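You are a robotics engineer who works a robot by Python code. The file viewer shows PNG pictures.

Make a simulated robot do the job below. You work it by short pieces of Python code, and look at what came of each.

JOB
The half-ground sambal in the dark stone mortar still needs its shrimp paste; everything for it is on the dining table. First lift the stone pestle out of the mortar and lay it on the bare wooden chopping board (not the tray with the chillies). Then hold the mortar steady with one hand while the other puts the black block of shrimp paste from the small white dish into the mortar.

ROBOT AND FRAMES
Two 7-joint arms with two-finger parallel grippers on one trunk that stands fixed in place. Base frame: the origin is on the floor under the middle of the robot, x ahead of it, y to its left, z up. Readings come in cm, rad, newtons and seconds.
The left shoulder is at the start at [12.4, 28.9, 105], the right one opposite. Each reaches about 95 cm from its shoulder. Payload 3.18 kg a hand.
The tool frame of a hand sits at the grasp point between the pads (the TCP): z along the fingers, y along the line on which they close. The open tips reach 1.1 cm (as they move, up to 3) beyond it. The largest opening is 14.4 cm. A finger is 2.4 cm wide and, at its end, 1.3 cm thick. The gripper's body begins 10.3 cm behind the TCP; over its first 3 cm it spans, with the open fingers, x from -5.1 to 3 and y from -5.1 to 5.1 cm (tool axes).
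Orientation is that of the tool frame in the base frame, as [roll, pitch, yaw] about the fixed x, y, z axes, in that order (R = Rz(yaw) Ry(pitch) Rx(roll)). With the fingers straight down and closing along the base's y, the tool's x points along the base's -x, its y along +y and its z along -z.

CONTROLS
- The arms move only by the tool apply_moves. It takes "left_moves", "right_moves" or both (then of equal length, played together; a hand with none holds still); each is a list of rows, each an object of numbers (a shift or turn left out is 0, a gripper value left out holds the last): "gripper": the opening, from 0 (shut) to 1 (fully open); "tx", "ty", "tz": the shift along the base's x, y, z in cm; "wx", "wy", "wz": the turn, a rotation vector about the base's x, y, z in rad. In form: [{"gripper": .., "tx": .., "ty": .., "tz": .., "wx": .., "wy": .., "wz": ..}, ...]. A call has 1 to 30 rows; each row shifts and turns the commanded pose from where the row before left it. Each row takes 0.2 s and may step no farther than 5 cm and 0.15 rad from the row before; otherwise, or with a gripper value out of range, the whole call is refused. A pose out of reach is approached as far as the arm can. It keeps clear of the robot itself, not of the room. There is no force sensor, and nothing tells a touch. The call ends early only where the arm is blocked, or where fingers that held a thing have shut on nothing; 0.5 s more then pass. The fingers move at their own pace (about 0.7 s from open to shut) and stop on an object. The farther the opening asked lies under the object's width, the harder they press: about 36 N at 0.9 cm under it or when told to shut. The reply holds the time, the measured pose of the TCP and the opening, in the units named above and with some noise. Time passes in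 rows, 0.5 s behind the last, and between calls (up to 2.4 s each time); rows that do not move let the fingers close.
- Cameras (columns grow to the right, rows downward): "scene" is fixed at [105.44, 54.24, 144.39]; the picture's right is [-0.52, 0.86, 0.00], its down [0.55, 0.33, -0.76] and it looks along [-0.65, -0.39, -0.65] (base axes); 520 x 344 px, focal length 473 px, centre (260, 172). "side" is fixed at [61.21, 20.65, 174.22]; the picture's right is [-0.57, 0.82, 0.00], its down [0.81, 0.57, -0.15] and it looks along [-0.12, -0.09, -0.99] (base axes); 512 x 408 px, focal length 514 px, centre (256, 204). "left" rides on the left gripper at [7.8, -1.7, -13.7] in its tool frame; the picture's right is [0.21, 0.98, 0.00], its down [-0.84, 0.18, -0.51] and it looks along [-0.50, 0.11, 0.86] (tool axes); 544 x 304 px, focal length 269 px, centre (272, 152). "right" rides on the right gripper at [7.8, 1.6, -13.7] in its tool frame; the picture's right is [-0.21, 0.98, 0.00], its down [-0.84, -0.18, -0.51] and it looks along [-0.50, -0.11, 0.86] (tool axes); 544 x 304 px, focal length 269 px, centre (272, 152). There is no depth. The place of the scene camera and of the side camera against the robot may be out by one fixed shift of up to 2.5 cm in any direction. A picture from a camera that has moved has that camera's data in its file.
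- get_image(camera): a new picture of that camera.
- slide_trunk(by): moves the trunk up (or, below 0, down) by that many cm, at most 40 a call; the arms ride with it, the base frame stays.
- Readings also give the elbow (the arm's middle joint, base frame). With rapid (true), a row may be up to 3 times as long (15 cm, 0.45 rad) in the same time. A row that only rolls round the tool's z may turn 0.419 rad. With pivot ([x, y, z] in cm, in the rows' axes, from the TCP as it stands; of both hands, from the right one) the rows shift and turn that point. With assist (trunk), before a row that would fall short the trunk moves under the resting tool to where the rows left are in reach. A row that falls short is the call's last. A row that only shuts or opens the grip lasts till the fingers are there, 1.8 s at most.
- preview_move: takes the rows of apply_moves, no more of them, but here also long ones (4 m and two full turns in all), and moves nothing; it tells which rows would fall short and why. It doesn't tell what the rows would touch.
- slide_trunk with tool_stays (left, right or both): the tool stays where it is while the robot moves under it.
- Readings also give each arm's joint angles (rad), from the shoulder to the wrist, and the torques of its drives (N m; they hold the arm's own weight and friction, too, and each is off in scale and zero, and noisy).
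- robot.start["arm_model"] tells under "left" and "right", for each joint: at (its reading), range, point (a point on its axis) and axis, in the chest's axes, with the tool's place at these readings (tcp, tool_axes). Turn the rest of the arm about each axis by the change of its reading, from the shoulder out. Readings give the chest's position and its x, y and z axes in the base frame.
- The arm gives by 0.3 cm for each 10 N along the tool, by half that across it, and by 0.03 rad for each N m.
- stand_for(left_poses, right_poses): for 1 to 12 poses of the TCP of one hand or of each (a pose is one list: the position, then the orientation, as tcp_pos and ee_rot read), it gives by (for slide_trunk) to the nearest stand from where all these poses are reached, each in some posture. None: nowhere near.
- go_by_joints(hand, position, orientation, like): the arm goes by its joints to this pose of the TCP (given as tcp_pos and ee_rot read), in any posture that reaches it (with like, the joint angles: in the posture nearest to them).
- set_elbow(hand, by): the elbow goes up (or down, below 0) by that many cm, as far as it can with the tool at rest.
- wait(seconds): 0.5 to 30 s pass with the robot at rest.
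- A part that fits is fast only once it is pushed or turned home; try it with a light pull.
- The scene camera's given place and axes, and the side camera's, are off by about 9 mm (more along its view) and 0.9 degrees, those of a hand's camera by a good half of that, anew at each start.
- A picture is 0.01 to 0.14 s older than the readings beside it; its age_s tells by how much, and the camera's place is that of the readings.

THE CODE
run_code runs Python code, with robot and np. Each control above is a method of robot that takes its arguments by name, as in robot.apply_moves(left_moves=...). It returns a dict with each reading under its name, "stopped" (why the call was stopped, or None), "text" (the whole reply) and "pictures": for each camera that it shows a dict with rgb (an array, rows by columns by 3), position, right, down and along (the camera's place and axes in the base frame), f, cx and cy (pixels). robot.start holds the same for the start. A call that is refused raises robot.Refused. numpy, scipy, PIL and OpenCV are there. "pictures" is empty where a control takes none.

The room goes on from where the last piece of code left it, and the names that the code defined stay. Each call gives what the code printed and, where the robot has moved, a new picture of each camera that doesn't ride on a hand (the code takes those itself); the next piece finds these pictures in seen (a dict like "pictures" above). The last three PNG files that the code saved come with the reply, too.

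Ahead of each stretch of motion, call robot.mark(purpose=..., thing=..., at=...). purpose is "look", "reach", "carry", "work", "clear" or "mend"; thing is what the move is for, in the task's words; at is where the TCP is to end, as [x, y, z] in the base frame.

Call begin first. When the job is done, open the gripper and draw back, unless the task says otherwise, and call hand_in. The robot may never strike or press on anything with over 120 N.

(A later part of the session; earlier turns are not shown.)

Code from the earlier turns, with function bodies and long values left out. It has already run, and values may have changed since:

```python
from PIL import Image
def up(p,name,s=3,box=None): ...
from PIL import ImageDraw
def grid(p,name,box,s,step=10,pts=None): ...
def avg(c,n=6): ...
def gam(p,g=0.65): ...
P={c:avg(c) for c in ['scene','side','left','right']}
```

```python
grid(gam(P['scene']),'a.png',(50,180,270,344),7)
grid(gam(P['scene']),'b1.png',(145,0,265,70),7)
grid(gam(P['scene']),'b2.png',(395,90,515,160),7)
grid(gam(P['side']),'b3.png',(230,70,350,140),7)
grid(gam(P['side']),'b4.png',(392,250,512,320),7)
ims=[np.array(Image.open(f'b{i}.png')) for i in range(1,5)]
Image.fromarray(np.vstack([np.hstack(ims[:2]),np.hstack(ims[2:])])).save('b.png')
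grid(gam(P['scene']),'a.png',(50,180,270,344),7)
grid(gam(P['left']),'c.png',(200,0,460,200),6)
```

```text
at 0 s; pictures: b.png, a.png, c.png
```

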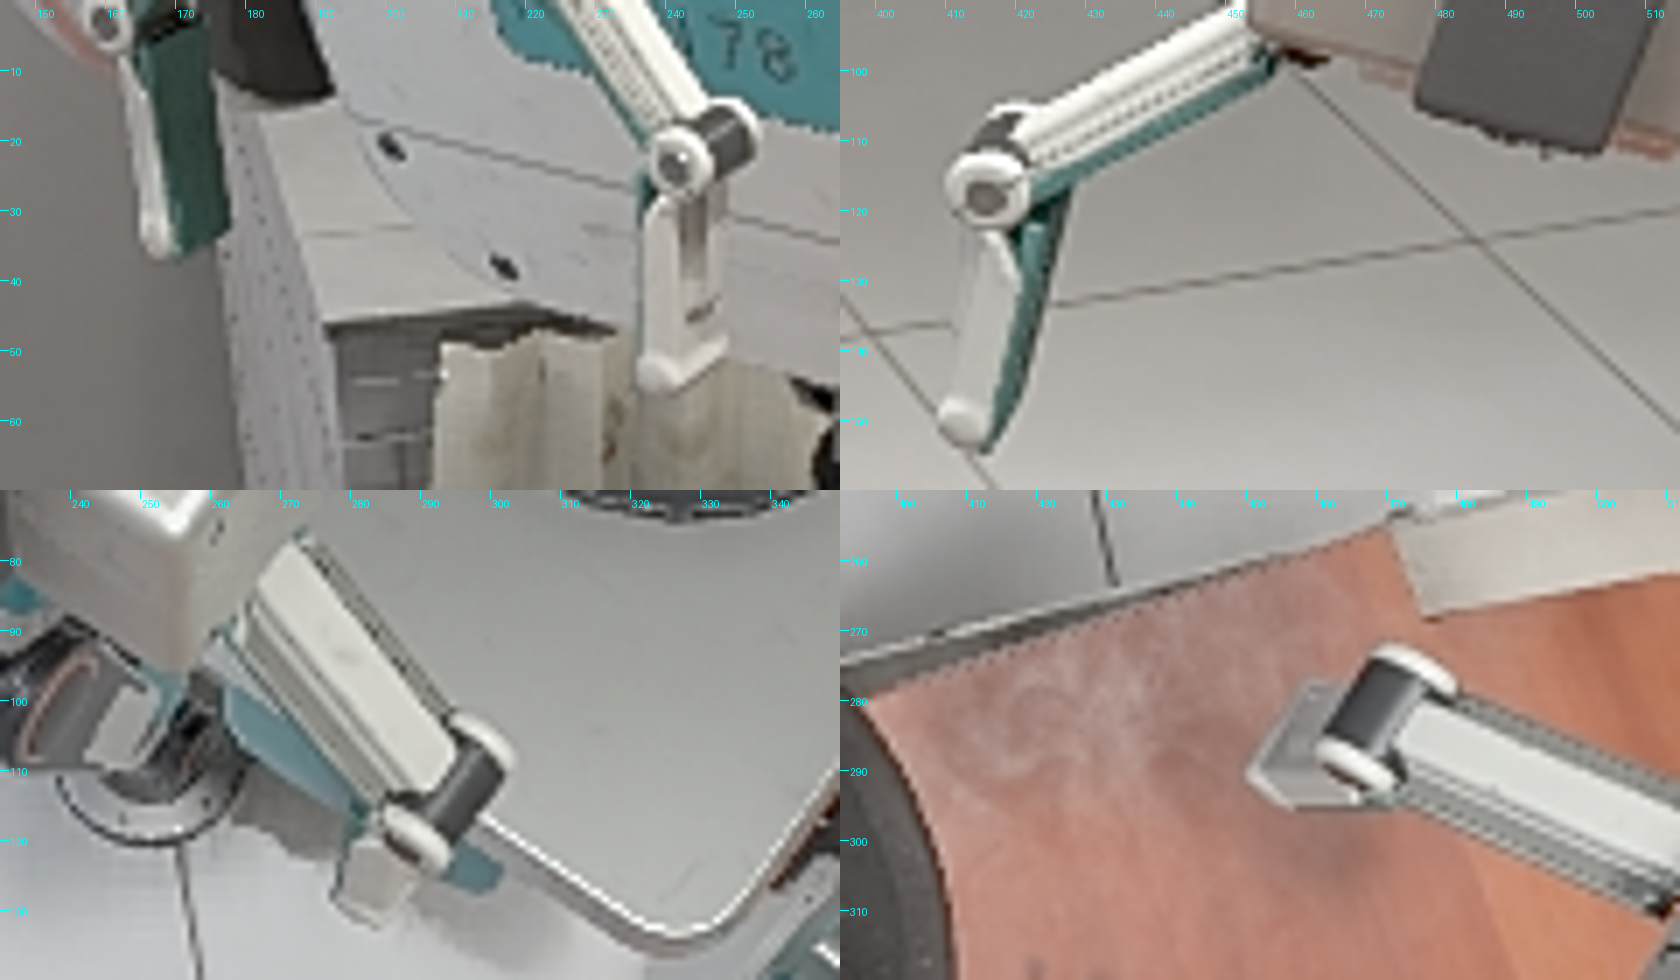

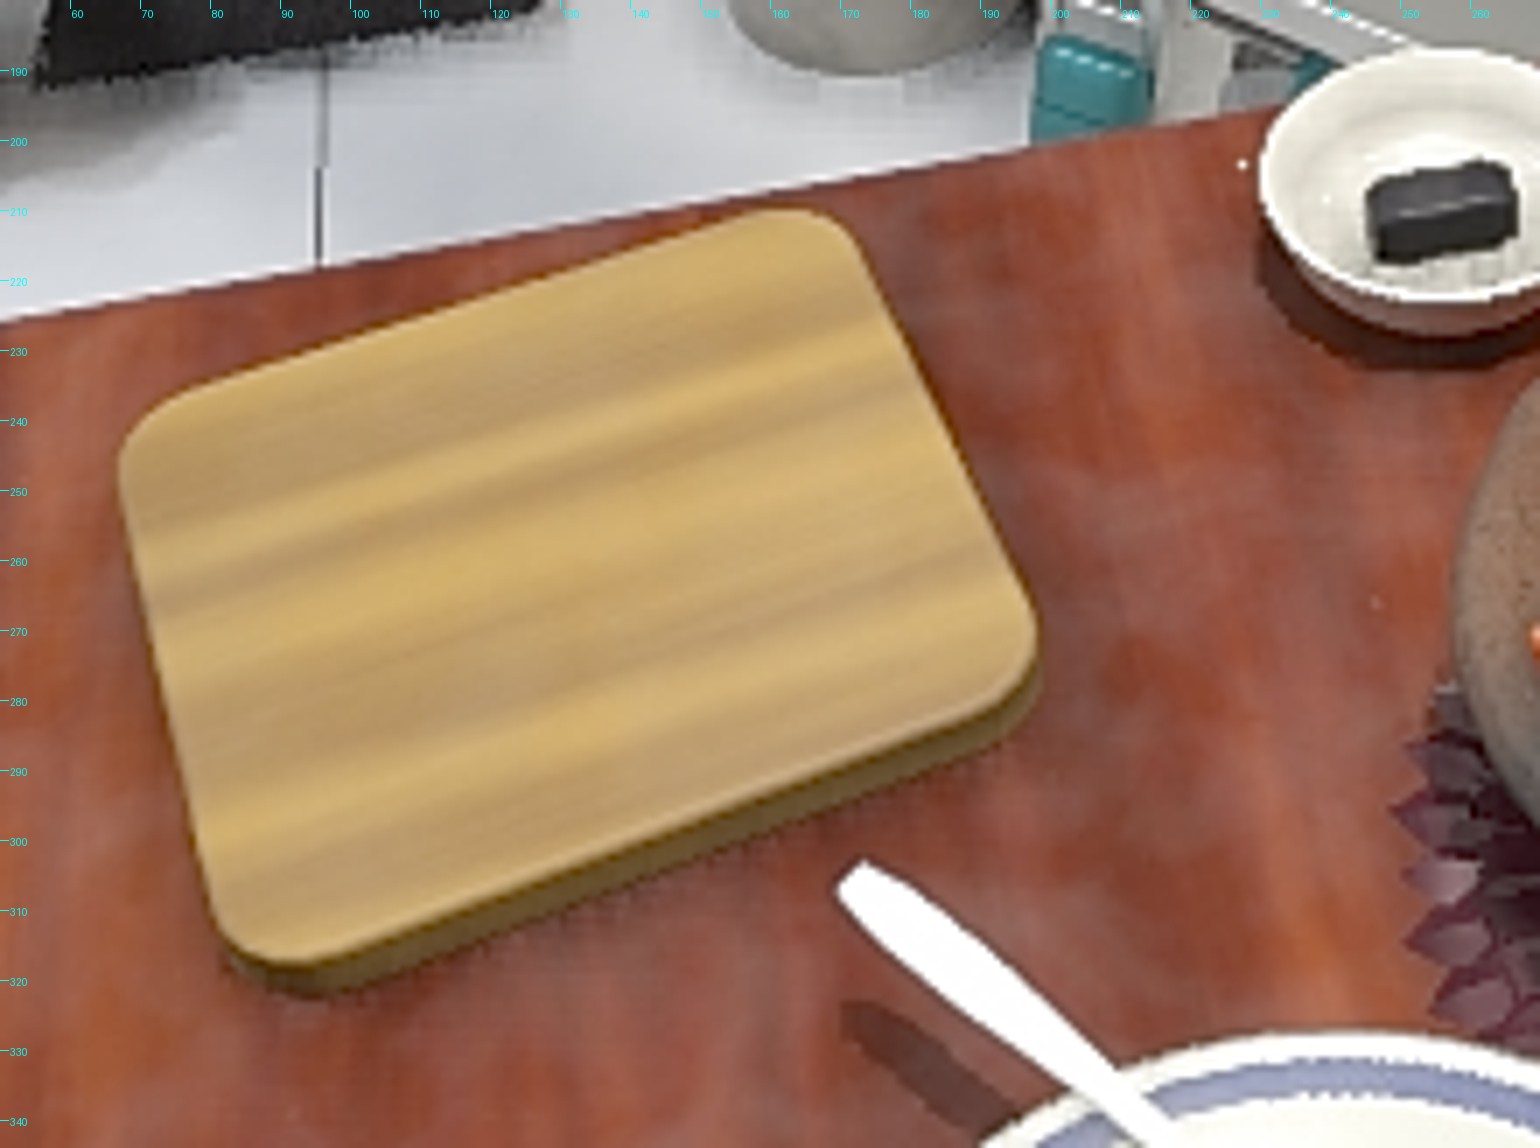

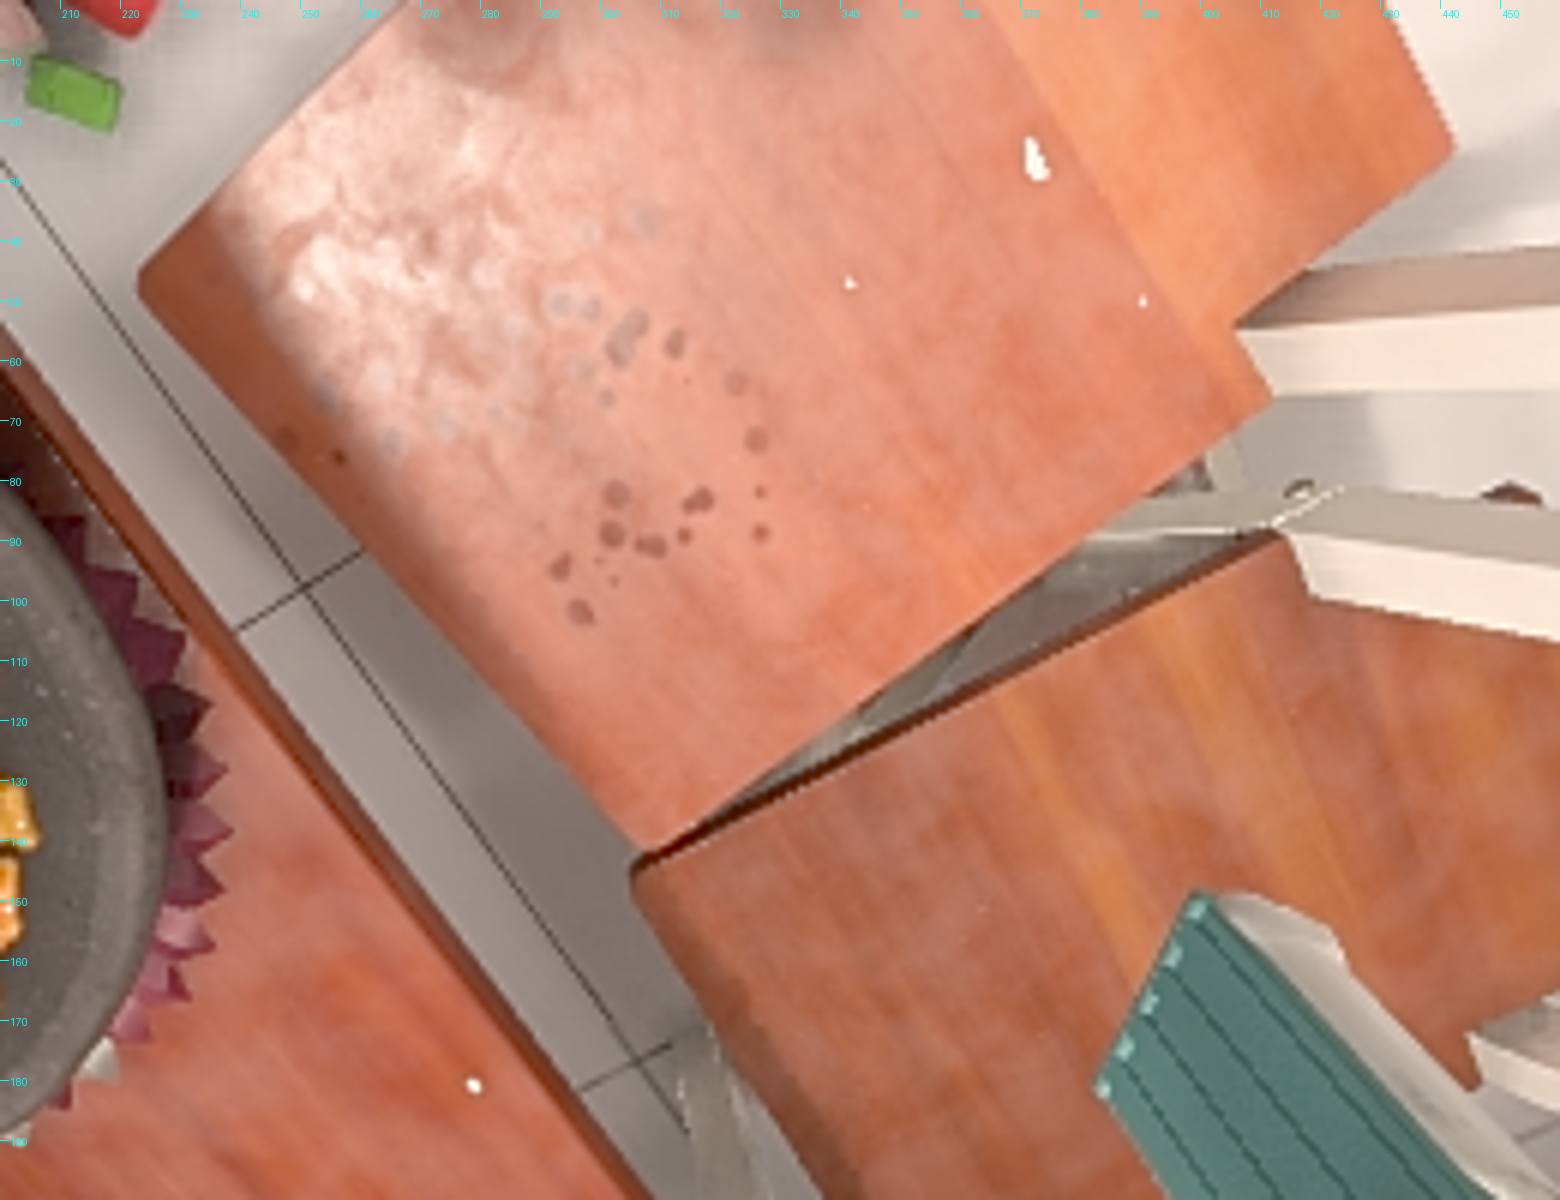

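```python
from scipy.spatial.transform import Rotation as Rot
from scipy.optimize import least_squares
def camR(p):
    R=np.array([p['right'],p['down'],p['along']]).T
    u,s,vt=np.linalg.svd(R); return u@vt
def proj(p,X):
    X=np.asarray(X,float); q=(X-p['position'])@camR(p)
    return np.stack([p['cx']+p['f']*q[...,0]/q[...,2],p['cy']+p['f']*q[...,1]/q[...,2]],-1)
def ray(p,uv):
    d=camR(p)@np.array([(uv[0]-p['cx'])/p['f'],(uv[1]-p['cy'])/p['f'],1]); return d/np.linalg.norm(d)
def onz(p,uv,z):
    d=ray(p,uv); return p['position']+d*(z-p['position'][2])/d[2]
def adj(p,x):
    q=dict(p); R=camR(p); q['position']=p['position']+R@x[:3]; R2=R@Rot.from_rotvec(x[3:6]).as_matrix()
    q['right'],q['down'],q['along']=R2.T; return q
def tri(C,o):
    A=np.zeros((3,3));b=np.zeros(3)
    for c,uv in o.items():
        d=ray(C[c],uv);M=np.eye(3)-np.outer(d,d);A+=M;b+=M@C[c]['position']
    return np.linalg.solve(A,b)
def inter(l1,l2):
    h=lambda l:np.cross([*l[0],1],[*l[1],1]); x=np.cross(h(l1),h(l2)); return x[:2]/x[2]
def corners(ls,o,s):
    return [inter(ls[i],ls[(i+1)%4])/s+np.array(o) for i in range(4)]
# edges: near-robot, mortar-side, far, outer
bs=corners([((180,394),(740,214)),((860,248),(1030,600)),((985,700),(330,955)),((212,905),(119,485))],(50,180),7)
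bd=corners([((110,455),(560,277)),((660,310),(820,735)),((790,830),(325,1021)),((222,985),(70,550))],(90,170),6)
br=corners([((195,560),(385,168)),((510,124),(965,288)),((995,380),(745,725)),((640,757),(235,640))],(230,130),7)
obs={
'crumb1':dict(scene=(227.4,203.4),side=(256.7,203.0),right=(329.7,88.6)),
'crumb2':dict(side=(282.5,187),right=(340.7,52.6)),
'crumb3':dict(side=(292.7,188.8),right=(352,44.6)),
'garlic':dict(scene=(285.7,262.1),side=(309.5,308.7),right=(457.4,136.9)),
'red':dict(scene=(296.4,250),side=(321.7,293.7),right=(460.7,117.4)),
'g1':dict(scene=(312.3,297.1),side=(329,347.5),right=(494.3,146.4)),
'g2':dict(scene=(353.6,292.6),side=(366.2,346.7),left=(188.8,149.5)),
'or':dict(scene=(363.6,293.1),side=(375.3,350),left=(199.5,151.3)),
'g3':dict(scene=(304,233.3),side=(330.7,275),left=(91.5,87.8),right=(464.7,97.9)),
'lr':dict(scene=(286,286.4),side=(306.3,338.3),left=(120.8,169.2)),
'i1':dict(scene=(364.6,271.6),side=(380.8,324.7),left=(192,122)),
'i2':dict(scene=(367.1,261.1),side=(385.5,315),left=(189.5,108.7)),
'spoon':dict(scene=(171.4,304.7),side=(205.7,349.5),right=(388.3,218.9)),
'block':dict(scene=(255.7,206.9),side=(285.8,222.8),right=(376.9,85.7)),
'ch1':dict(side=(489.3,336.7),left=(372.7,26.7)),
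'ch2':dict(side=(503.3,366),left=(390.5,50.2)),
}
for i in range(4): obs[f'b{i}']=dict(scene=bs[i],side=bd[i],right=br[i])
S=robot.start
def eul(e): return Rot.from_euler('xyz',e).as_matrix()
def T(h,v,S=S): return np.array(S[h+'_tcp_pos'])+eul(S[h+'_ee_rot'])@np.array(v)
known=[('scene',T('right',[-1.2,-7.18,1.1]),(170.7,37.4)),('scene',T('right',[1.2,-7.18,1.1]),(177.7,33.1)),('scene',T('left',[-1.2,-7.18,1.1]),(415.7,154.9)),
('side',T('left',[-1.2,-8.2,0.9]),(450,290)),('side',T('left',[1.2,-8.2,0.9]),(459.5,277)),
('left',T('left',[1.2,-7.18,1.1]),(143,98)),('left',T('left',[-1.2,-7.18,1.1]),(144.7,139.7)),('left',T('left',[1.2,7.18,1.1]),(399.5,148.3)),('left',T('left',[-1.2,7.18,1.1]),(382.2,180.8)),
('right',T('right',[1.2,7.18,1.1]),(391.9,108.9)),('right',T('right',[-1.2,7.18,1.1]),(390.4,144.6)),('right',T('right',[1.2,-7.18,1.1]),(159,153)),('right',T('right',[-1.2,-7.18,1.1]),(173.5,180))]
for c,X,uv in known: print(c,proj(P[c],X).round(1),uv)
cams=['scene','side','left','right'];names=list(obs)
X0=np.array([tri(P,obs[n]) for n in names])
def res(x):
    C={c:adj(P[c],x[6*i:6*i+6]) for i,c in enumerate(cams)}
    sh=x[24:27];X=x[27:].reshape(-1,3);r=[]
    for n,Xn in zip(names,X):
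        for c,uv in obs[n].items(): r+=list((proj(C[c],Xn)-uv)/0.7)
    for c,Xk,uv in known: r+=list((proj(C[c],Xk)-uv)/(1.5 if c in('scene','side') else 3))
    for i,c in enumerate(cams):
        if i<2: r+=list((C[c]['position']-P[c]['position']-sh)/0.7)+list(x[6*i+3:6*i+6]/0.011)
        else: r+=list(x[6*i:6*i+3]/0.35)+list(x[6*i+3:6*i+6]/0.007)
    r+=list(sh/1.2)
    return np.array(r)
sol=least_squares(res,np.r_[np.zeros(27),X0.ravel()],loss='soft_l1')
x=sol.x;print(sol.cost,x[:24].reshape(4,6).round(3),x[24:27])
C={c:adj(P[c],x[6*i:6*i+6]) for i,c in enumerate(cams)}
for n,Xn,X1 in zip(names,x[27:].reshape(-1,3),X0): print(n,Xn.round(2),X1.round(1),[ (proj(C[c],Xn)-uv).round(1).tolist() for c,uv in obs[n].items()])
for c,X,uv in known: print(c,(proj(C[c],X)-uv).round(1))
```

```text
scene [166.6  45.3] (170.7, 37.4)
scene [174.6  40.5] (177.7, 33.1)
scene [407.3 162.5] (415.7, 154.9)
side [445.7 293.5] (450, 290)
side [454.6 279.6] (459.5, 277)
left [155.3  98.4] (143, 98)
left [155.5 134.9] (144.7, 139.7)
left [388.3 144.5] (399.5, 148.3)
left [373.2 174.9] (382.2, 180.8)
right [390.1 100.2] (391.9, 108.9)
right [389.7 136.4] (390.4, 144.6)
right [157.5 146. ] (159, 153)
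right [172.4 176.2] (173.5, 180)
13.122652585072215 [[-1.514e+00  9.880e-01  1.066e+00 -2.000e-03  7.000e-03  1.000e-03]
 [-6.380e-01  3.080e-01 -7.000e-02 -1.000e-03 -1.000e-03 -2.000e-03]
 [-4.800e-02 -2.390e-01  1.397e+00  2.000e-03  3.000e-03  1.000e-03]
 [-1.210e-01 -4.360e-01 -1.610e-01 -4.000e-03  3.000e-03  0.000e+00]] [ 0.54385855 -0.67391779 -0.48619195]
crumb1 [49.32 11.57 74.82] [48.8 11.8 76.1] [[0.1, -0.0], [-0.1, 0.0], [0.0, -0.1]]
crumb2 [43.82 13.87 74.88] [43.5 13.9 76.3] [[-0.3, -0.0], [0.2, -0.1]]
crumb3 [42.98 15.7  74.88] [42.7 15.8 76.2] [[-0.4, 0.0], [0.2, -0.2]]
garlic [60.23 30.86 79.82] [59.6 31.  80.6] [[-0.1, 0.1], [-0.1, -0.2], [0.1, 0.0]]
red [56.78 31.12 79.56] [56.2 31.2 80.4] [[-0.1, 0.2], [-0.6, -0.3], [0.5, -0.1]]
g1 [63.84 37.64 79.34] [63.2 37.7 80. ] [[0.0, 0.1], [0.2, -0.2], [-0.1, 0.2]]
g2 [59.9  42.9  79.64] [59.3 43.1 81.1] [[-0.4, -0.2], [-0.1, -0.3], [0.7, 0.3]]
or [59.53 44.43 80.16] [58.9 44.6 81.6] [[0.0, -0.1], [-0.2, 0.0], [0.1, -0.0]]
g3 [53.1  30.67 80.27] [52.6 30.7 81.4] [[-0.1, -0.5], [0.2, 0.2], [0.2, 0.2], [-0.3, -0.1]]
lr [64.86 33.37 80.32] [64.2 33.6 81.8] [[-0.2, 0.1], [0.5, 0.3], [-0.3, -0.2]]
i1 [55.3  43.   79.89] [54.7 43.2 81.3] [[-0.0, 0.0], [0.1, 0.5], [-0.2, -0.2]]
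i2 [53.33 42.64 80.24] [52.8 42.9 81.7] [[0.1, 0.2], [0.2, -0.0], [-0.2, -0.0]]
spoon [76.72 19.72 79.99] [75.9 19.8 80.6] [[-0.2, 0.1], [-0.0, -0.3], [0.3, -0.0]]
block [49.52 18.53 77.49] [49.  18.7 78.6] [[0.2, 0.1], [0.2, -0.2], [-0.1, 0.3]]
ch1 [39.99 74.59 45.08] [39.7 74.  47.5] [[0.1, 0.1], [-0.1, -0.1]]
ch2 [43.94 80.97 44.93] [43.6 80.2 47.3] [[-0.1, -0.1], [0.1, 0.1]]
b0 [57.48  3.13 76.51] [56.9  3.5 77.8] [[0.5, 0.1], [0.1, 0.0], [-0.5, 0.4]]
b1 [67.93 18.88 76.76] [67.2 19.  77.6] [[0.2, -0.0], [0.2, 0.1], [-0.3, 0.2]]
b2 [84.69  8.02 76.6 ] [83.9  8.1 77.2] [[0.1, -0.1], [-0.2, 0.2], [-0.0, -0.1]]
b3 [74.24 -7.8  76.52] [73.5 -7.5 77.5] [[0.0, 0.1], [0.0, -0.1], [-0.0, 0.1]]
scene [-0.8 -0.1]
scene [ 0.3 -0.5]
scene [ 0.4 -0.4]
side [0.4 1. ]
side [-0.2  0.1]
left [0.5 0.3]
left [-0.1 -1.4]
left [-1.   0.2]
left [-0.8  0.3]
right [-1.6 -1.7]
right [-0.7 -2.1]
right [ 0.7 -1.1]
right [0.8 1.5]
at 0 s; pictures: none, as the robot has not moved
```

```python
def cv(l,o,s): return np.array(l)/s+np.array(o)
mort=dict(side=cv([(222,930),(240,820),(290,705),(380,605),(480,556),(580,541),(700,557),(800,605),(890,680),(950,780),(981,900),(975,1020),(935,1130),(860,1225),(770,1283),(650,1312),(530,1305),(420,1265),(320,1180),(250,1060)],(245,165),6),
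scene=cv([(298,660),(320,545),(380,455),(470,375),(580,328),(720,313),(860,328),(990,372),(1110,450),(1200,545),(1250,660),(1259,760),(1225,885),(1150,985),(1030,1055),(880,1090),(740,1082),(600,1035),(470,955),(370,855),(315,760)],(215,170),7),
left=cv([(312,620),(335,500),(400,405),(500,330),(620,288),(760,277),(900,298),(1040,355),(1160,440),(1270,550),(1340,680),(1367,820),(1350,950),(1290,1060),(1190,1145),(1060,1192),(930,1203),(800,1185),(680,1145)],(0,0),6),
right=cv([(780,700),(830,560),(920,440),(1040,345),(1180,262),(1320,208),(1460,180),(1540,177)],(320,20),7))
th=np.linspace(0,2*np.pi,1440)
def circ(x): return np.c_[x[0]+x[3]*np.cos(th),x[1]+x[3]*np.sin(th),x[2]+0*th]
def raydist(p,uv,X):
    d=ray(p,uv);v=X-p['position'];return np.linalg.norm(v-np.outer(v@d,d),axis=1)
def rm(x): 
    X=circ(x);return np.array([raydist(C[c],uv,X).min()-x[4] for c in mort for uv in mort[c]])
s=least_squares(rm,[58,36,82,10,0.8]);print('mortar',s.x.round(2),s.fun.std());MO=s.x
dish=dict(side=cv([(87,345),(135,228),(248,184),(362,230),(409,345),(362,458),(248,505),(133,458)],(245,165),6),
scene=cv([(104,250),(160,155),(288,117),(420,157),(469,245)],(215,170),7),
right=cv([(175,510),(240,345),(450,234),(590,290),(644,415),(590,565),(370,688),(230,635)],(320,20),7),
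left=cv([(70,462),(170,432),(220,350)],(0,0),6))
def rd(x): 
    X=circ(x);return np.array([raydist(C[c],uv,X).min()-0.2 for c in dish for uv in dish[c]])
s=least_squares(rd,[49.5,18.5,78,4]);print('dish',s.x.round(2),s.fun.std());DI=s.x
pes=dict(side=cv([(570,650),(535,665),(512,705),(503,770),(503,850),(512,930),(530,1000),(553,1070),(575,1120),(670,1130),(705,1095),(722,1015),(695,985),(655,950),(625,905),(611,850),(610,780),(612,710),(600,665)],(245,165),6),
scene=cv([(690,402),(650,415),(626,460),(619,520),(628,590),(655,660),(690,730),(730,800),(775,850),(820,877),(905,830),(935,775),(920,675),(870,645),(815,625),(775,590),(753,540),(748,470),(730,420)],(215,170),7),
right=cv([(1120,480),(1070,500),(1042,560),(1048,630),(1090,700),(1150,765),(1230,830),(1320,880),(1400,910),(1470,912),(1540,885),(1540,700),(1450,705),(1370,700),(1300,672),(1245,610),(1205,540),(1170,495)],(320,20),7),
left=cv([(610,490),(565,515),(549,570),(560,630),(580,660),(660,505),(700,555),(785,915),(850,990),(910,1045),(960,1065),(1010,1040),(1040,970),(1020,850),(950,825),(880,805)],(0,0),6))
from scipy.interpolate import CubicSpline
tt=np.linspace(0,1,200);K=5
def tube(x): return CubicSpline(np.linspace(0,1,K),x.reshape(K,4))(tt)
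init=np.array([[*onz(C['side'],uv,82),r] for uv,r in zip(cv([(565,700),(557,795),(562,885),(592,970),(645,1060)],(245,165),6),[1.4,1.5,1.6,1.9,2.4])])
def rp(x):
    Tt=tube(x);r=[(raydist(C[c],uv,Tt[:,:3])-Tt[:,3]).min() for c in pes for uv in pes[c]]
    k=x.reshape(K,4);d=np.linalg.norm(np.diff(k[:,:3],axis=0),axis=1)
    return np.r_[r,0.3*np.diff(d)]
s=least_squares(rp,init.ravel(),loss='soft_l1',f_scale=0.1);PE=s.x;print(s.x.reshape(K,4).round(2),s.fun.std())
Tt=tube(PE)
g=np.mgrid[48:68:0.2,26:46:0.2,76:88:0.2].reshape(3,-1).T
ins=np.zeros(len(g),bool)
for t in Tt[::4]: ins|=np.linalg.norm(g-t[:3],axis=1)<t[3]
print('vol',ins.sum()*0.008,'com',g[ins].mean(0))
for uv in cv([(178,335),(303,310),(313,362),(187,388)],(245,165),6): print('block',onz(C['side'],uv,77).round(2))
```

```text
mortar [57.97 36.86 80.81 11.24  0.15] 0.09503760328162192
dish [49.57 18.53 78.22  4.89] 0.052242719863767974
[[53.1  32.43 80.93  1.26]
 [55.46 33.48 81.11  1.61]
 [57.66 35.06 81.39  1.58]
 [59.35 37.09 81.61  1.81]
 [60.49 39.48 82.    2.51]] 0.12646920407703965
vol 136.368 com [58.42270327 36.75387774 81.58453596]
block [50.42 16.56 77.  ]
block [47.49 19.35 77.  ]
block [48.68 20.55 77.  ]
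block [51.65 17.75 77.  ]
at 0 s; pictures: none, as the robot has not moved
```

```python
R0=np.diag([-1.,1,-1])
def Rz(d): return Rot.from_euler('z',d,degrees=True).as_matrix()
def toeul(R): return Rot.from_matrix(R).as_euler('xyz')
def lean(az,deg):
    # fingers lean to point toward azimuth az
    a=np.radians(az); return Rot.from_rotvec(np.radians(deg)*np.array([np.sin(a),-np.cos(a),0])).as_matrix()
def pose(p,R): return [float(v) for v in [*p,*toeul(R)]]
def row(p0,Ra,p1,Rb,g=None):
    d=np.array(p1,float)-p0;w=Rot.from_matrix(Rb@Ra.T).as_rotvec()
    r=dict(tx=float(d[0]),ty=float(d[1]),tz=float(d[2]),wx=float(w[0]),wy=float(w[1]),wz=float(w[2]))
    if g is not None:r['gripper']=float(g)
    return r
last=robot.start
def cur(h): return np.array(last[h+'_tcp_pos'],float),eul(last[h+'_ee_rot'])
def longrows(h,wps):
    p,R=cur(h);o=[]
    for q,Q in wps: o.append(row(p,R,q,Q));p,R=np.array(q,float),Q
    return o
Rp=Rz(47)@R0
for az in [110,130,150,170]:
    u=np.array([np.cos(np.radians(az)),np.sin(np.radians(az)),0])
    Rh=lean(az+180,40)@Rz(az-90)@R0
    ph=np.array([58,36.9,81.3])+u*11
    print(az,robot.preview_move(left_moves=longrows('left',[([58.2,35.6,91],Rp),([58.2,35.6,83],Rp),([58.2,35.6,90],Rp),([71,5.2,88],Rz(10)@R0),([71,5.2,80],Rz(10)@R0),([71,5.2,90],Rz(10)@R0),(ph-Rh[:,2]*8,Rh),(ph,Rh)]))['text'])
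Rb=Rz(-45)@R0
for ln in [0,10,20,30]:
    Rd=lean(45,ln)@Rb
    print(ln,robot.preview_move(right_moves=longrows('right',[([49.5,18.5,88],Rb),([49.5,18.5,79],Rb),([49.5,18.5,88],Rb),([57,35,88],Rd),([57,35,83],Rd)]))['text'])
    print(robot.stand_for(right_poses=[pose([49.5,18.5,79],Rb),pose([57,35,83],Rd)])['text'])
```

```text
110 left hand would fall short: row 4, 5, 6, 7 (row 4: joint 2 at its end (1 is at the shoulder); short by 15.9 cm and 0.314 rad; another posture of the arm reaches the last pose; with assist the robot looks for a place from which the rows are in reach)
130 left hand would fall short: row 4, 5, 6, 7 (row 4: joint 2 at its end (1 is at the shoulder); short by 15.9 cm and 0.314 rad; another posture of the arm reaches the last pose; with assist the robot looks for a place from which the rows are in reach)
150 left hand would fall short: row 4, 5, 6, 7 (row 4: joint 2 at its end (1 is at the shoulder); short by 15.9 cm and 0.314 rad; another posture of the arm reaches the last pose; with assist the robot looks for a place from which the rows are in reach)
170 left hand would fall short: row 4, 5, 6, 7, 8 (row 4: joint 2 at its end (1 is at the shoulder); short by 15.9 cm and 0.314 rad; the last pose is in reach with the trunk moved by 10.0 cm; with assist the robot looks for a place from which the rows are in reach)
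0 right hand would fall short: row 1, 2, 3, 4, 5 (row 1: the arm would meet the robot's body; short by 3.4 cm and 0.105 rad; no clear posture reaches the last pose from here; with assist the robot looks for a place from which the rows are in reach)
by: None
10 right hand would fall short: row 1, 2, 3, 4, 5 (row 1: the arm would meet the robot's body; short by 3.4 cm and 0.105 rad; no clear posture reaches the last pose from here; with assist the robot looks for a place from which the rows are in reach)
by: None
20 right hand would fall short: row 1, 2, 3, 4, 5 (row 1: the arm would meet the robot's body; short by 3.4 cm and 0.105 rad; no clear posture reaches the last pose from here; it does with the tool turned by [0.506, -0.017, 0.122] rad about the base axes; with assist the robot looks for a place from which the rows are in reach)
by: None
30 right hand would fall short: row 1, 2, 3, 4, 5 (row 1: the arm would meet the robot's body; short by 3.4 cm and 0.105 rad; no clear posture reaches the last pose from here; it does with the tool turned by [0.489, -0.035, 0.192] rad about the base axes; with assist the robot looks for a place from which the rows are in reach)
by: None
at 0 s; pictures: scene, side
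```

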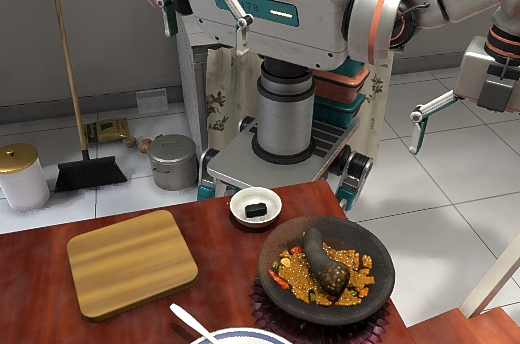

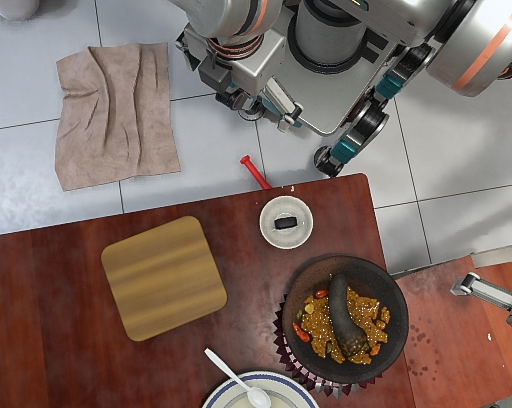

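```python
AM=robot.start['arm_model']
def fk(h,q,S=None):
    S=S or last
    m=AM[h];R=np.eye(3);t=np.zeros(3);pts=[]
    for i in range(7):
        p=np.array(m['point'][i]);a=np.array(m['axis'][i]);a=a/np.linalg.norm(a)
        pts.append(R@p+t)
        Ri=Rot.from_rotvec(a*(q[i]-m['at'][i])).as_matrix()
        t=t+R@(p-Ri@p);R=R@Ri
    A=np.array(S['chest axes']).T;c=np.array(S['chest position'])
    return c+A@(R@np.array(m['tcp'])+t),A@R@np.array(m['tool_axes']).T,c+np.array(pts)@A.T
for h in ['left','right']:
    p,R,pts=fk(h,last[h+'_joint angles']);print(p.round(1),R.round(2),pts.round(1))
def ik(h,p,R,q0,w=0.02):
    lo,hi=np.array(AM[h]['range']).T
    q0=np.clip(q0,lo+0.03,hi-0.03)
    def f(q):
        a,B,_=fk(h,q);return np.r_[a-p,30*Rot.from_matrix(B@R.T).as_rotvec(),w*(q-q0)]
    s=least_squares(f,q0,bounds=(lo+0.02,hi-0.02),max_nfev=80);return s.x,np.linalg.norm(s.fun[:6])
rng=np.random.default_rng(0)
q0=np.array(last['left_joint angles'])
lo,hi=np.array(AM['left']['range']).T
sols=[]
for i in range(50):
    q,e=ik('left',np.array([58.2,35.6,94]),Rp,rng.uniform(lo,hi))
    if e<0.1:
        path=np.array([fk('left',q0+(q-q0)*t)[0] for t in np.linspace(0,1,15)])
        line=path[0]+np.outer(np.linspace(0,1,15),path[-1]-path[0])
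        sols.append((np.linalg.norm(q-q0),q.round(2),fk('left',q)[2][3].round(0),np.linalg.norm(path-line,axis=1).max().round(1),path[:,2].min().round(1)))
for s in sorted(sols,key=lambda s:s[0]):print(s)
```

```text
[ 45.7  51.8 100.7] [[-1. -0.  0.]
 [-0.  1.  0.]
 [-0.  0. -1.]] [[ 12.4  21.5 105. ]
 [ 12.4  28.8 105. ]
 [ 11.5  37.5 111.5]
 [ 12.6  58.  127. ]
 [ 23.7  57.6 127.9]
 [ 45.7  51.8 125.8]
 [ 45.7  51.8 120.3]]
[ 41.7   3.1 105.9] [[-1. -0. -0.]
 [-0.  1.  0.]
 [ 0.  0. -1.]] [[ 12.4 -21.6 105. ]
 [ 12.4 -28.9 105. ]
 [ 20.6 -30.3 112. ]
 [ 40.  -30.6 128.8]
 [ 42.1 -19.8 130.9]
 [ 41.7   3.1 131. ]
 [ 41.7   3.1 125.5]]
(np.float64(1.2659980414513174), array([-0.11,  2.55,  0.37,  1.8 ,  2.76, -1.35,  1.68]), array([ 29.,  48., 131.]), np.float64(2.8), np.float64(94.0))
(np.float64(1.2659995960468335), array([-0.11,  2.55,  0.37,  1.8 ,  2.76, -1.35,  1.68]), array([ 29.,  48., 131.]), np.float64(2.8), np.float64(94.0))
(np.float64(1.2660000610140458), array([-0.11,  2.55,  0.37,  1.8 ,  2.76, -1.35,  1.68]), array([ 29.,  48., 131.]), np.float64(2.8), np.float64(94.0))
(np.float64(2.245549783126839), array([-0.64,  2.17,  1.22,  1.8 ,  2.55, -1.99,  2.26]), array([ 32.,  57., 116.]), np.float64(1.7), np.float64(94.0))
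(np.float64(2.549121829511643), array([-0.81,  2.15,  1.45,  1.8 ,  2.57, -2.14,  2.37]), array([ 33.,  58., 113.]), np.float64(2.1), np.float64(94.0))
(np.float64(3.0789302605601385), array([ 2.16,  0.99, -1.47,  1.8 ,  2.6 , -2.3 ,  2.5 ]), array([ 34.,  58., 110.]), np.float64(11.6), np.float64(88.9))
(np.float64(3.1382196167461176), array([ 1.82,  0.92, -1.  ,  1.8 ,  2.84, -2.8 ,  2.92]), array([ 36.,  56., 104.]), np.float64(12.0), np.float64(89.7))
(np.float64(3.172009977622217), array([ 2.3 ,  0.99, -1.65,  1.8 ,  2.57, -2.17,  2.4 ]), array([ 33.,  58., 113.]), np.float64(11.4), np.float64(88.6))
(np.float64(3.207064658320674), array([ 2.34,  0.99, -1.7 ,  1.8 ,  2.56, -2.13,  2.37]), array([ 33.,  58., 113.]), np.float64(11.3), np.float64(88.5))
(np.float64(3.3794429530214156), array([ 2.51,  0.97, -1.93,  1.8 ,  2.55, -1.98,  2.25]), array([ 32.,  57., 117.]), np.float64(11.0), np.float64(88.1))
(np.float64(3.59961165866102), array([ 2.7 ,  0.91, -2.19,  1.8 ,  2.56, -1.81,  2.12]), array([ 31.,  56., 120.]), np.float64(10.5), np.float64(87.5))
(np.float64(3.831014410853064), array([ 2.85,  0.82, -2.43,  1.8 ,  2.61, -1.63,  1.97]), array([ 30.,  54., 124.]), np.float64(11.0), np.float64(87.1))
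(np.float64(3.94788166798018), array([ 2.92,  0.75, -2.55,  1.8 ,  2.64, -1.54,  1.89]), array([ 30.,  52., 127.]), np.float64(12.8), np.float64(86.9))
(np.float64(3.947898221913963), array([ 2.92,  0.75, -2.55,  1.8 ,  2.64, -1.54,  1.89]), array([ 30.,  52., 127.]), np.float64(12.8), np.float64(86.9))
(np.float64(5.92178623549991), array([-0.11,  2.55,  0.37,  1.8 , -1.15,  1.35, -2.22]), array([ 29.,  48., 131.]), np.float64(32.0), np.float64(94.0))
(np.float64(6.095968126397276), array([-0.18,  2.43,  0.52,  1.8 , -1.33,  1.48, -2.17]), array([ 30.,  51., 128.]), np.float64(32.8), np.float64(94.0))
(np.float64(6.451405145054902), array([-0.36,  2.28,  0.83,  1.8 , -1.61,  1.71, -2.14]), array([ 31.,  55., 122.]), np.float64(34.4), np.float64(94.0))
(np.float64(7.251169726069944), array([ 2.75,  0.88, -2.27,  1.8 , -1.64,  1.75, -2.15]), array([ 31.,  55., 122.]), np.float64(26.9), np.float64(93.5))
(np.float64(7.568219025299732), array([ 2.19,  0.99, -1.51,  1.8 , -2.19,  2.27, -2.31]), array([ 34.,  58., 111.]), np.float64(29.8), np.float64(93.4))
(np.float64(7.582502759939072), array([ 2.18,  0.99, -1.49,  1.8 , -2.2 ,  2.28, -2.31]), array([ 34.,  58., 110.]), np.float64(29.8), np.float64(93.3))
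(np.float64(7.649552777716927), array([ 2.11,  0.99, -1.41,  1.8 , -2.27,  2.35, -2.35]), array([ 34.,  58., 109.]), np.float64(30.0), np.float64(93.3))
(np.float64(7.826054554058771), array([ 1.99,  0.97, -1.24,  1.8 , -2.44,  2.5 , -2.45]), array([ 35.,  57., 107.]), np.float64(30.5), np.float64(93.0))
at 0 s; pictures: none, as the robot has not moved
```

```python
np.set_printoptions(suppress=True,linewidth=160)
qa,e=ik('left',np.array([58.2,35.6,94]),Rp,np.array([2.3,0.99,-1.65,1.8,2.57,-2.17,2.4]))
for t in np.linspace(0,1,11):
    p,R,pts=fk('left',q0+(qa-q0)*t);print(p.round(1),R[:,2].round(2),pts[3].round(0),pts[5].round(0))
q=qa
wps=[([58.2,35.6,83],Rp),([58.2,35.6,90],Rp),([65,20,90],Rz(25)@R0),([71,5.2,88],Rz(10)@R0),([71,5.2,80],Rz(10)@R0),([65,25,92],Rz(25)@R0)]
for p,R in wps:
    q,e=ik('left',np.array(p),R,q);print(p,q.round(2),round(e,2),fk('left',q)[2][3].round(0))
qb=q
for az in [90,110,130,150]:
    u=np.array([np.cos(np.radians(az)),np.sin(np.radians(az)),0]);q=qb
    for ln,back in[(20,12),(40,8),(40,0)]:
        Rh=lean(az+180,ln)@Rz(az-90)@R0
        ph=np.array([58,36.9,81.3])+u*11-Rh[:,2]*back
        q,e=ik('left',ph,Rh,q);print(az,ph.round(1),q.round(2),round(e,2),fk('left',q)[2][3].round(0))
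for ln in [30,40,45,50]:
  for az in [70,90,110,135]:
    Rd=lean(az,ln)@Rz(az-180)@R0
    Rd2=lean(az,ln)@Rz(az)@R0
    tip=np.array([56.5,34,80.5]);
    print(ln,az,[robot.stand_for(right_poses=[pose(tip-2.3*R[:,2],R)])['text'] for R in (Rd,Rd2)], [robot.stand_for(right_poses=[pose(np.array([49.5,18.5,76.5])-2.3*R[:,2],R)])['text'] for R in (Rd,Rd2)])
```

```text
[ 45.7  51.8 100.7] [ 0.  0. -1.] [ 13.  58. 127.] [ 46.  52. 126.]
[44.2 54.4 98.9] [ 0.03 -0.09 -0.99] [ 10.  61. 123.] [ 43.  57. 124.]
[43.7 55.3 96.3] [ 0.06 -0.19 -0.98] [  9.  63. 118.] [ 42.  60. 121.]
[44.1 54.7 93.5] [ 0.06 -0.28 -0.96] [  9.  64. 113.] [ 43.  62. 118.]
[45.6 52.8 91.1] [ 0.05 -0.35 -0.94] [ 11.  65. 109.] [ 44.  62. 115.]
[47.6 49.9 89.4] [ 0.02 -0.39 -0.92] [ 14.  65. 106.] [ 47.  60. 113.]
[50.  46.4 88.6] [-0.01 -0.39 -0.92] [ 18.  65. 104.] [ 50.  56. 112.]
[52.3 42.9 88.8] [-0.04 -0.36 -0.93] [ 23.  64. 104.] [ 53.  52. 112.]
[54.5 39.7 89.8] [-0.06 -0.28 -0.96] [ 27.  62. 106.] [ 56.  47. 114.]
[56.5 37.2 91.5] [-0.04 -0.16 -0.99] [ 31.  60. 109.] [ 58.  41. 116.]
[58.2 35.6 94. ] [-0.  0. -1.] [ 33.  58. 113.] [ 58.  36. 119.]
[58.2, 35.6, 83] [ 2.06  1.04 -1.64  1.88  2.27 -1.93  2.29] 0.0 [ 33.  59. 107.]
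[58.2, 35.6, 90] [ 2.22  1.02 -1.65  1.84  2.46 -2.07  2.35] 0.0 [ 33.  58. 111.]
[65, 20, 90] [ 2.13  0.58 -1.57  1.55  2.43 -2.07  2.12] 0.0 [ 44.  46. 111.]
[71, 5.2, 88] [ 2.05  0.12 -1.52  1.05  2.34 -2.08  1.81] 0.0 [ 49.  30. 109.]
[71, 5.2, 80] [ 1.92  0.14 -1.53  1.08  2.17 -1.94  1.75] 0.0 [ 49.  31. 104.]
[65, 25, 92] [ 2.2   0.67 -1.62  1.56  2.48 -2.08  2.03] 0.0 [ 42.  49. 113.]
90 [58.  52.  92.6] [ 2.08  1.28 -1.44  1.44  2.71 -2.21  1.03] 0.0 [ 26.  63. 107.]
90 [58.  53.  87.4] [ 1.31  1.19 -0.57  1.23  2.84 -2.39  0.99] 0.1 [26. 62. 98.]
90 [58.  47.9 81.3] [ 1.08  1.16 -0.47  1.39  2.65 -2.13  0.88] 0.0 [25. 62. 95.]
110 [52.8 51.1 92.6] [ 2.21  1.49 -1.55  1.76  2.6  -2.01  1.34] 0.0 [ 18.  65. 107.]
110 [52.5 52.1 87.4] [ 2.13  1.63 -1.7   1.67  2.71 -1.64  0.83] 0.0 [ 13.  65. 105.]
110 [54.2 47.2 81.3] [ 2.04  1.57 -1.79  1.75  2.59 -1.35  0.73] 0.0 [ 15.  65. 105.]
130 [48.3 48.5 92.6] [ 2.29  1.65 -1.57  2.05  2.48 -1.92  1.77] 0.0 [ 13.  65. 105.]
130 [47.6 49.3 87.4] [ 2.41  1.92 -1.86  2.07  2.39 -1.48  1.27] 0.0 [  4.  64. 100.]
130 [50.9 45.3 81.3] [ 2.37  1.81 -2.06  2.09  2.2  -1.16  1.19] 0.0 [  8.  65. 101.]
150 [44.9 44.5 92.6] [ 2.31  1.71 -1.52  2.31  2.39 -1.89  2.29] 0.0 [ 11.  65. 104.]
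150 [44.  45.  87.4] [ 2.52  2.11 -1.88  2.44  2.06 -1.45  1.84] 0.0 [-1. 62. 95.]
150 [48.5 42.4 81.3] [ 2.49  1.96 -2.15  2.4   1.73 -1.15  1.84] 0.0 [ 4. 63. 97.]
30 70 ['by: None', 'by: None'] ['by: 0.0', 'by: 0.0']
30 90 ['by: None', 'by: None'] ['by: 0.0', 'by: 0.0']
30 110 ['by: None', 'by: None'] ['by: 0.0', 'by: 0.0']
30 135 ['by: None', 'by: None'] ['by: -10.0', 'by: -10.0']
40 70 ['by: 0.0', 'by: 0.0'] ['by: 0.0', 'by: 0.0']
40 90 ['by: None', 'by: 0.0'] ['by: 0.0', 'by: 0.0']
40 110 ['by: None', 'by: None'] ['by: 0.0', 'by: 0.0']
40 135 ['by: None', 'by: None'] ['by: -10.0', 'by: -10.0']
45 70 ['by: 0.0', 'by: 0.0'] ['by: 0.0', 'by: 0.0']
45 90 ['by: None', 'by: 0.0'] ['by: 0.0', 'by: 0.0']
45 110 ['by: None', 'by: None'] ['by: 0.0', 'by: 0.0']
45 135 ['by: None', 'by: None'] ['by: -10.0', 'by: -10.0']
50 70 ['by: 0.0', 'by: 0.0'] ['by: 0.0', 'by: 0.0']
50 90 ['by: -10.0', 'by: -10.0'] ['by: 0.0', 'by: 0.0']
50 110 ['by: None', 'by: None'] ['by: 0.0', 'by: 0.0']
50 135 ['by: None', 'by: None'] ['by: -10.0', 'by: -10.0']
at 0 s; pictures: scene, side
```

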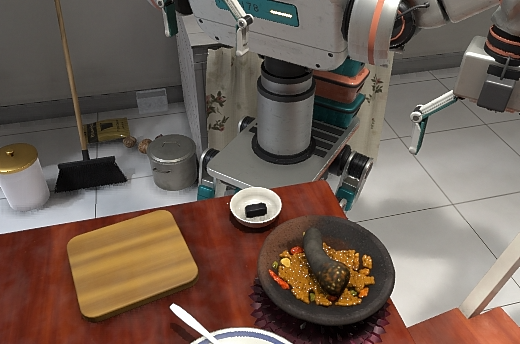

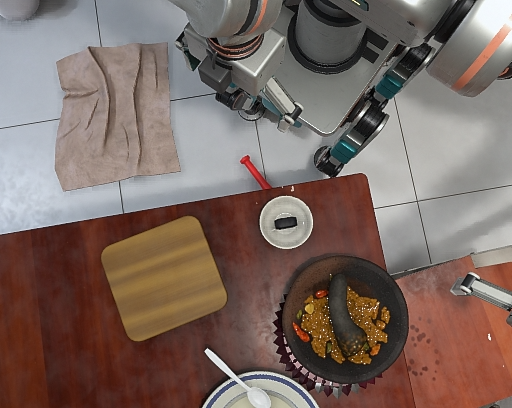

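```python
print('post1 foot',onz(C['side'],(473,262),45).round(1),onz(C['scene'],(466,314),45).round(1))
print('post2 foot',onz(C['left'],(409,60),45).round(1),'post3',onz(C['left'],(416,94),45).round(1))
for z in [55,60,65,70,75,80]:
    print(z,onz(C['scene'],(520,247),z).round(0),onz(C['side'],(512,255),z).round(0),onz(C['left'],(544,54),z).round(0),onz(C['left'],(544,110),z).round(0))
for ln in [30,35,40,45]:
  for az2 in [-35,-45,-55,-65]:
    Ra=lean(47,ln)@Rp;Rb_=Rz(az2-47)@Ra
    ga=np.array([58.2,35.6,81.4])-1.5*Ra[:,2];gb=np.array([71,5.8,78.4])-1.5*Rb_[:,2]
    print(ln,az2,robot.preview_move(left_moves=longrows('left',[(ga+[0,0,9],Ra),(ga,Ra),(ga+[0,0,8],Ra),(gb+[0,0,8],Rb_),(gb,Rb_)]))['text'][:170])
```

```text
post1 foot [26.7 61.8 45. ] [26.6 62.7 45. ]
post2 foot [45.1 86.3 45. ] post3 [52.6 92.1 45. ]
55 [ 9. 69. 55.] [23. 65. 55.] [ 37. 108.  55.] [ 48. 117.  55.]
60 [14. 68. 60.] [25. 63. 60.] [ 37. 103.  60.] [ 47. 111.  60.]
65 [20. 67. 65.] [26. 61. 65.] [37. 98. 65.] [ 46. 105.  65.]
70 [25. 66. 70.] [28. 60. 70.] [38. 93. 70.] [ 45. 100.  70.]
75 [31. 65. 75.] [29. 58. 75.] [38. 88. 75.] [45. 94. 75.]
80 [37. 64. 80.] [31. 56. 80.] [38. 83. 80.] [44. 88. 80.]
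30 -35 left hand would fall short: row 4, 5 (row 4: joint 2 at its end (1 is at the shoulder); short by 4.1 cm and 0.175 rad; another posture of the arm reaches the last pose; w
30 -45 left hand would fall short: row 4, 5 (row 4: joint 2 at its end (1 is at the shoulder); short by 2.3 cm and 0.122 rad; another posture of the arm reaches the last pose; w
30 -55 left hand would fall short: row 4, 5 (row 4: joint 2 at its end (1 is at the shoulder); short by 1.6 cm and 0.087 rad; another posture of the arm reaches the last pose; w
30 -65 left hand would fall short: row 4, 5 (row 4: joint 2 at its end (1 is at the shoulder); short by 1.5 cm and 0.105 rad; another posture of the arm reaches the last pose; w
35 -35 left hand would fall short: row 4, 5 (row 4: joint 1, 2 at its end (1 is at the shoulder); short by 1.2 cm and 0.052 rad; another posture of the arm reaches the last pose
35 -45 left hand would fall short: row 5 (row 5: joint 1, 2 at its end (1 is at the shoulder); short by 1.0 cm and 0.0 rad; another posture of the arm reaches the last pose; wit
35 -55 every row is in reach
35 -65 every row is in reach
40 -35 every row is in reach
40 -45 every row is in reach
40 -55 every row is in reach
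40 -65 every row is in reach
45 -35 left hand would fall short: row 2 (row 2: joint 2, 7 at its end (1 is at the shoulder); short by 2.0 cm and 0.0 rad; another posture of the arm reaches the last pose; wit
45 -45 left hand would fall short: row 2 (row 2: joint 2, 7 at its end (1 is at the shoulder); short by 2.0 cm and 0.0 rad; another posture of the arm reaches the last pose; wit
45 -55 left hand would fall short: row 2 (row 2: joint 2, 7 at its end (1 is at the shoulder); short by 2.0 cm and 0.0 rad; another posture of the arm reaches the last pose; wit
45 -65 left hand would fall short: row 2 (row 2: joint 2, 7 at its end (1 is at the shoulder); short by 2.0 cm and 0.0 rad; another posture of the arm reaches the last pose; wit
at 0 s; pictures: scene, side
```

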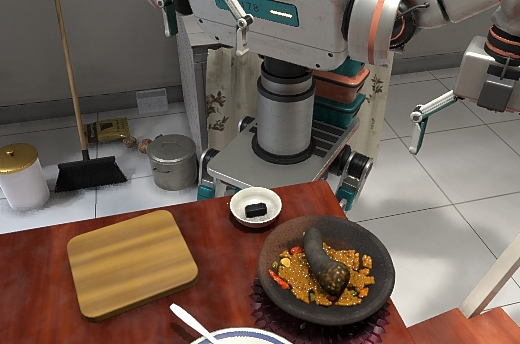

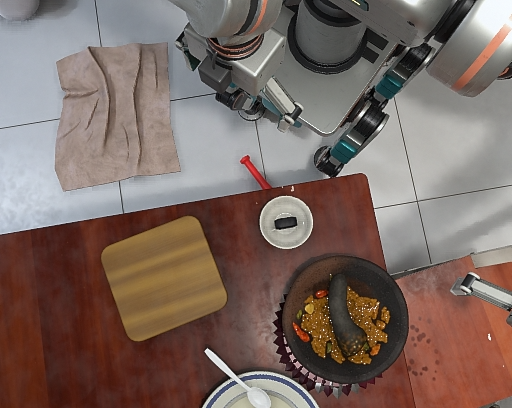

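```python
for ln in [15,20,25,30,35]:
  for tilt in [0,6]:
    Rk=lean(46,tilt)@lean(136,ln)@Rz(-44)@R0
    gk=np.array([49.5,18.5,76.6])-2.4*Rk[:,2]
    print(ln,tilt,robot.preview_move(right_moves=longrows('right',[(gk+[0,0,8],Rk),(gk,Rk),(gk+[0,0,8],Rk)]))['text'][:260])
Rk=lean(46,6)@lean(136,25)@Rz(-44)@R0
for ln in [30,35,40]:
  for az in [65,75,85]:
   for tp in ([56.5,34,80.7],[55.5,32.8,80.7]):
    Rd=lean(az,ln)@Rz(az-180)@R0;gd=np.array(tp)-2.4*Rd[:,2]
    print(ln,az,tp,robot.preview_move(right_moves=longrows('right',[([50,14,88],Rk),(gd+[0,0,5],Rd),(gd,Rd)]))['text'][:200])
```

```text
15 0 every row is in reach
15 6 every row is in reach
20 0 every row is in reach
20 6 every row is in reach
25 0 every row is in reach
25 6 every row is in reach
30 0 every row is in reach
30 6 every row is in reach
35 0 every row is in reach
35 6 every row is in reach
30 65 [56.5, 34, 80.7] right hand would fall short: row 2, 3 (row 2: the arm would meet the robot's body; short by 4.1 cm and 0.262 rad; no clear posture reaches the last pose from here; it does with the tool turned by [0.2
30 65 [55.5, 32.8, 80.7] right hand would fall short: row 2, 3 (row 2: the arm would meet the robot's body; short by 2.8 cm and 0.192 rad; no clear posture reaches the last pose from here; it does with the tool turned by [0.2
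30 75 [56.5, 34, 80.7] right hand would fall short: row 2, 3 (row 2: the arm would meet the robot's body; short by 5.0 cm and 0.279 rad; no clear posture reaches the last pose from here; it does with the tool turned by [0.2
30 75 [55.5, 32.8, 80.7] right hand would fall short: row 2, 3 (row 2: the arm would meet the robot's body; short by 3.5 cm and 0.209 rad; no clear posture reaches the last pose from here; it does with the tool turned by [0.2
30 85 [56.5, 34, 80.7] right hand would fall short: row 2, 3 (row 2: the arm would meet the robot's body; short by 5.4 cm and 0.244 rad; no clear posture reaches the last pose from here; it does with the tool turned by [0.2
30 85 [55.5, 32.8, 80.7] right hand would fall short: row 2, 3 (row 2: the arm would meet the robot's body; short by 3.1 cm and 0.157 rad; no clear posture reaches the last pose from here; it does with the tool turned by [0.2
35 65 [56.5, 34, 80.7] right hand would fall short: row 2, 3 (row 2: the arm would meet the robot's body; short by 2.2 cm and 0.14 rad; no clear posture reaches the last pose from here; it does with the tool turned by [0.22
35 65 [55.5, 32.8, 80.7] right hand would fall short: row 2 (row 2: the arm would meet the robot's body; short by 0.9 cm and 0.052 rad; another posture of the arm reaches the last pose; with assist the robot looks for a place
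35 75 [56.5, 34, 80.7] right hand would fall short: row 2, 3 (row 2: the arm would meet the robot's body; short by 2.4 cm and 0.14 rad; no clear posture reaches the last pose from here; it does with the tool turned by [0.22
35 75 [55.5, 32.8, 80.7] right hand would fall short: row 2 (row 2: the arm would meet the robot's body; short by 1.0 cm and 0.052 rad; another posture of the arm reaches the last pose; with assist the robot looks for a place
35 85 [56.5, 34, 80.7] right hand would fall short: row 2, 3 (row 2: the arm would meet the robot's body; short by 2.6 cm and 0.122 rad; no clear posture reaches the last pose from here; it does with the tool turned by [0.2
35 85 [55.5, 32.8, 80.7] right hand would fall short: row 2 (row 2: the arm would meet the robot's body; short by 0.8 cm and 0.035 rad; another posture of the arm reaches the last pose; with assist the robot looks for a place
40 65 [56.5, 34, 80.7] right hand would fall short: row 2 (row 2: the arm would meet the robot's body; short by 0.9 cm and 0.052 rad; another posture of the arm reaches the last pose; with assist the robot looks for a place
40 65 [55.5, 32.8, 80.7] every row is in reach
40 75 [56.5, 34, 80.7] every row is in reach
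40 75 [55.5, 32.8, 80.7] every row is in reach
40 85 [56.5, 34, 80.7] every row is in reach
40 85 [55.5, 32.8, 80.7] every row is in reach
at 0 s; pictures: scene, side
```

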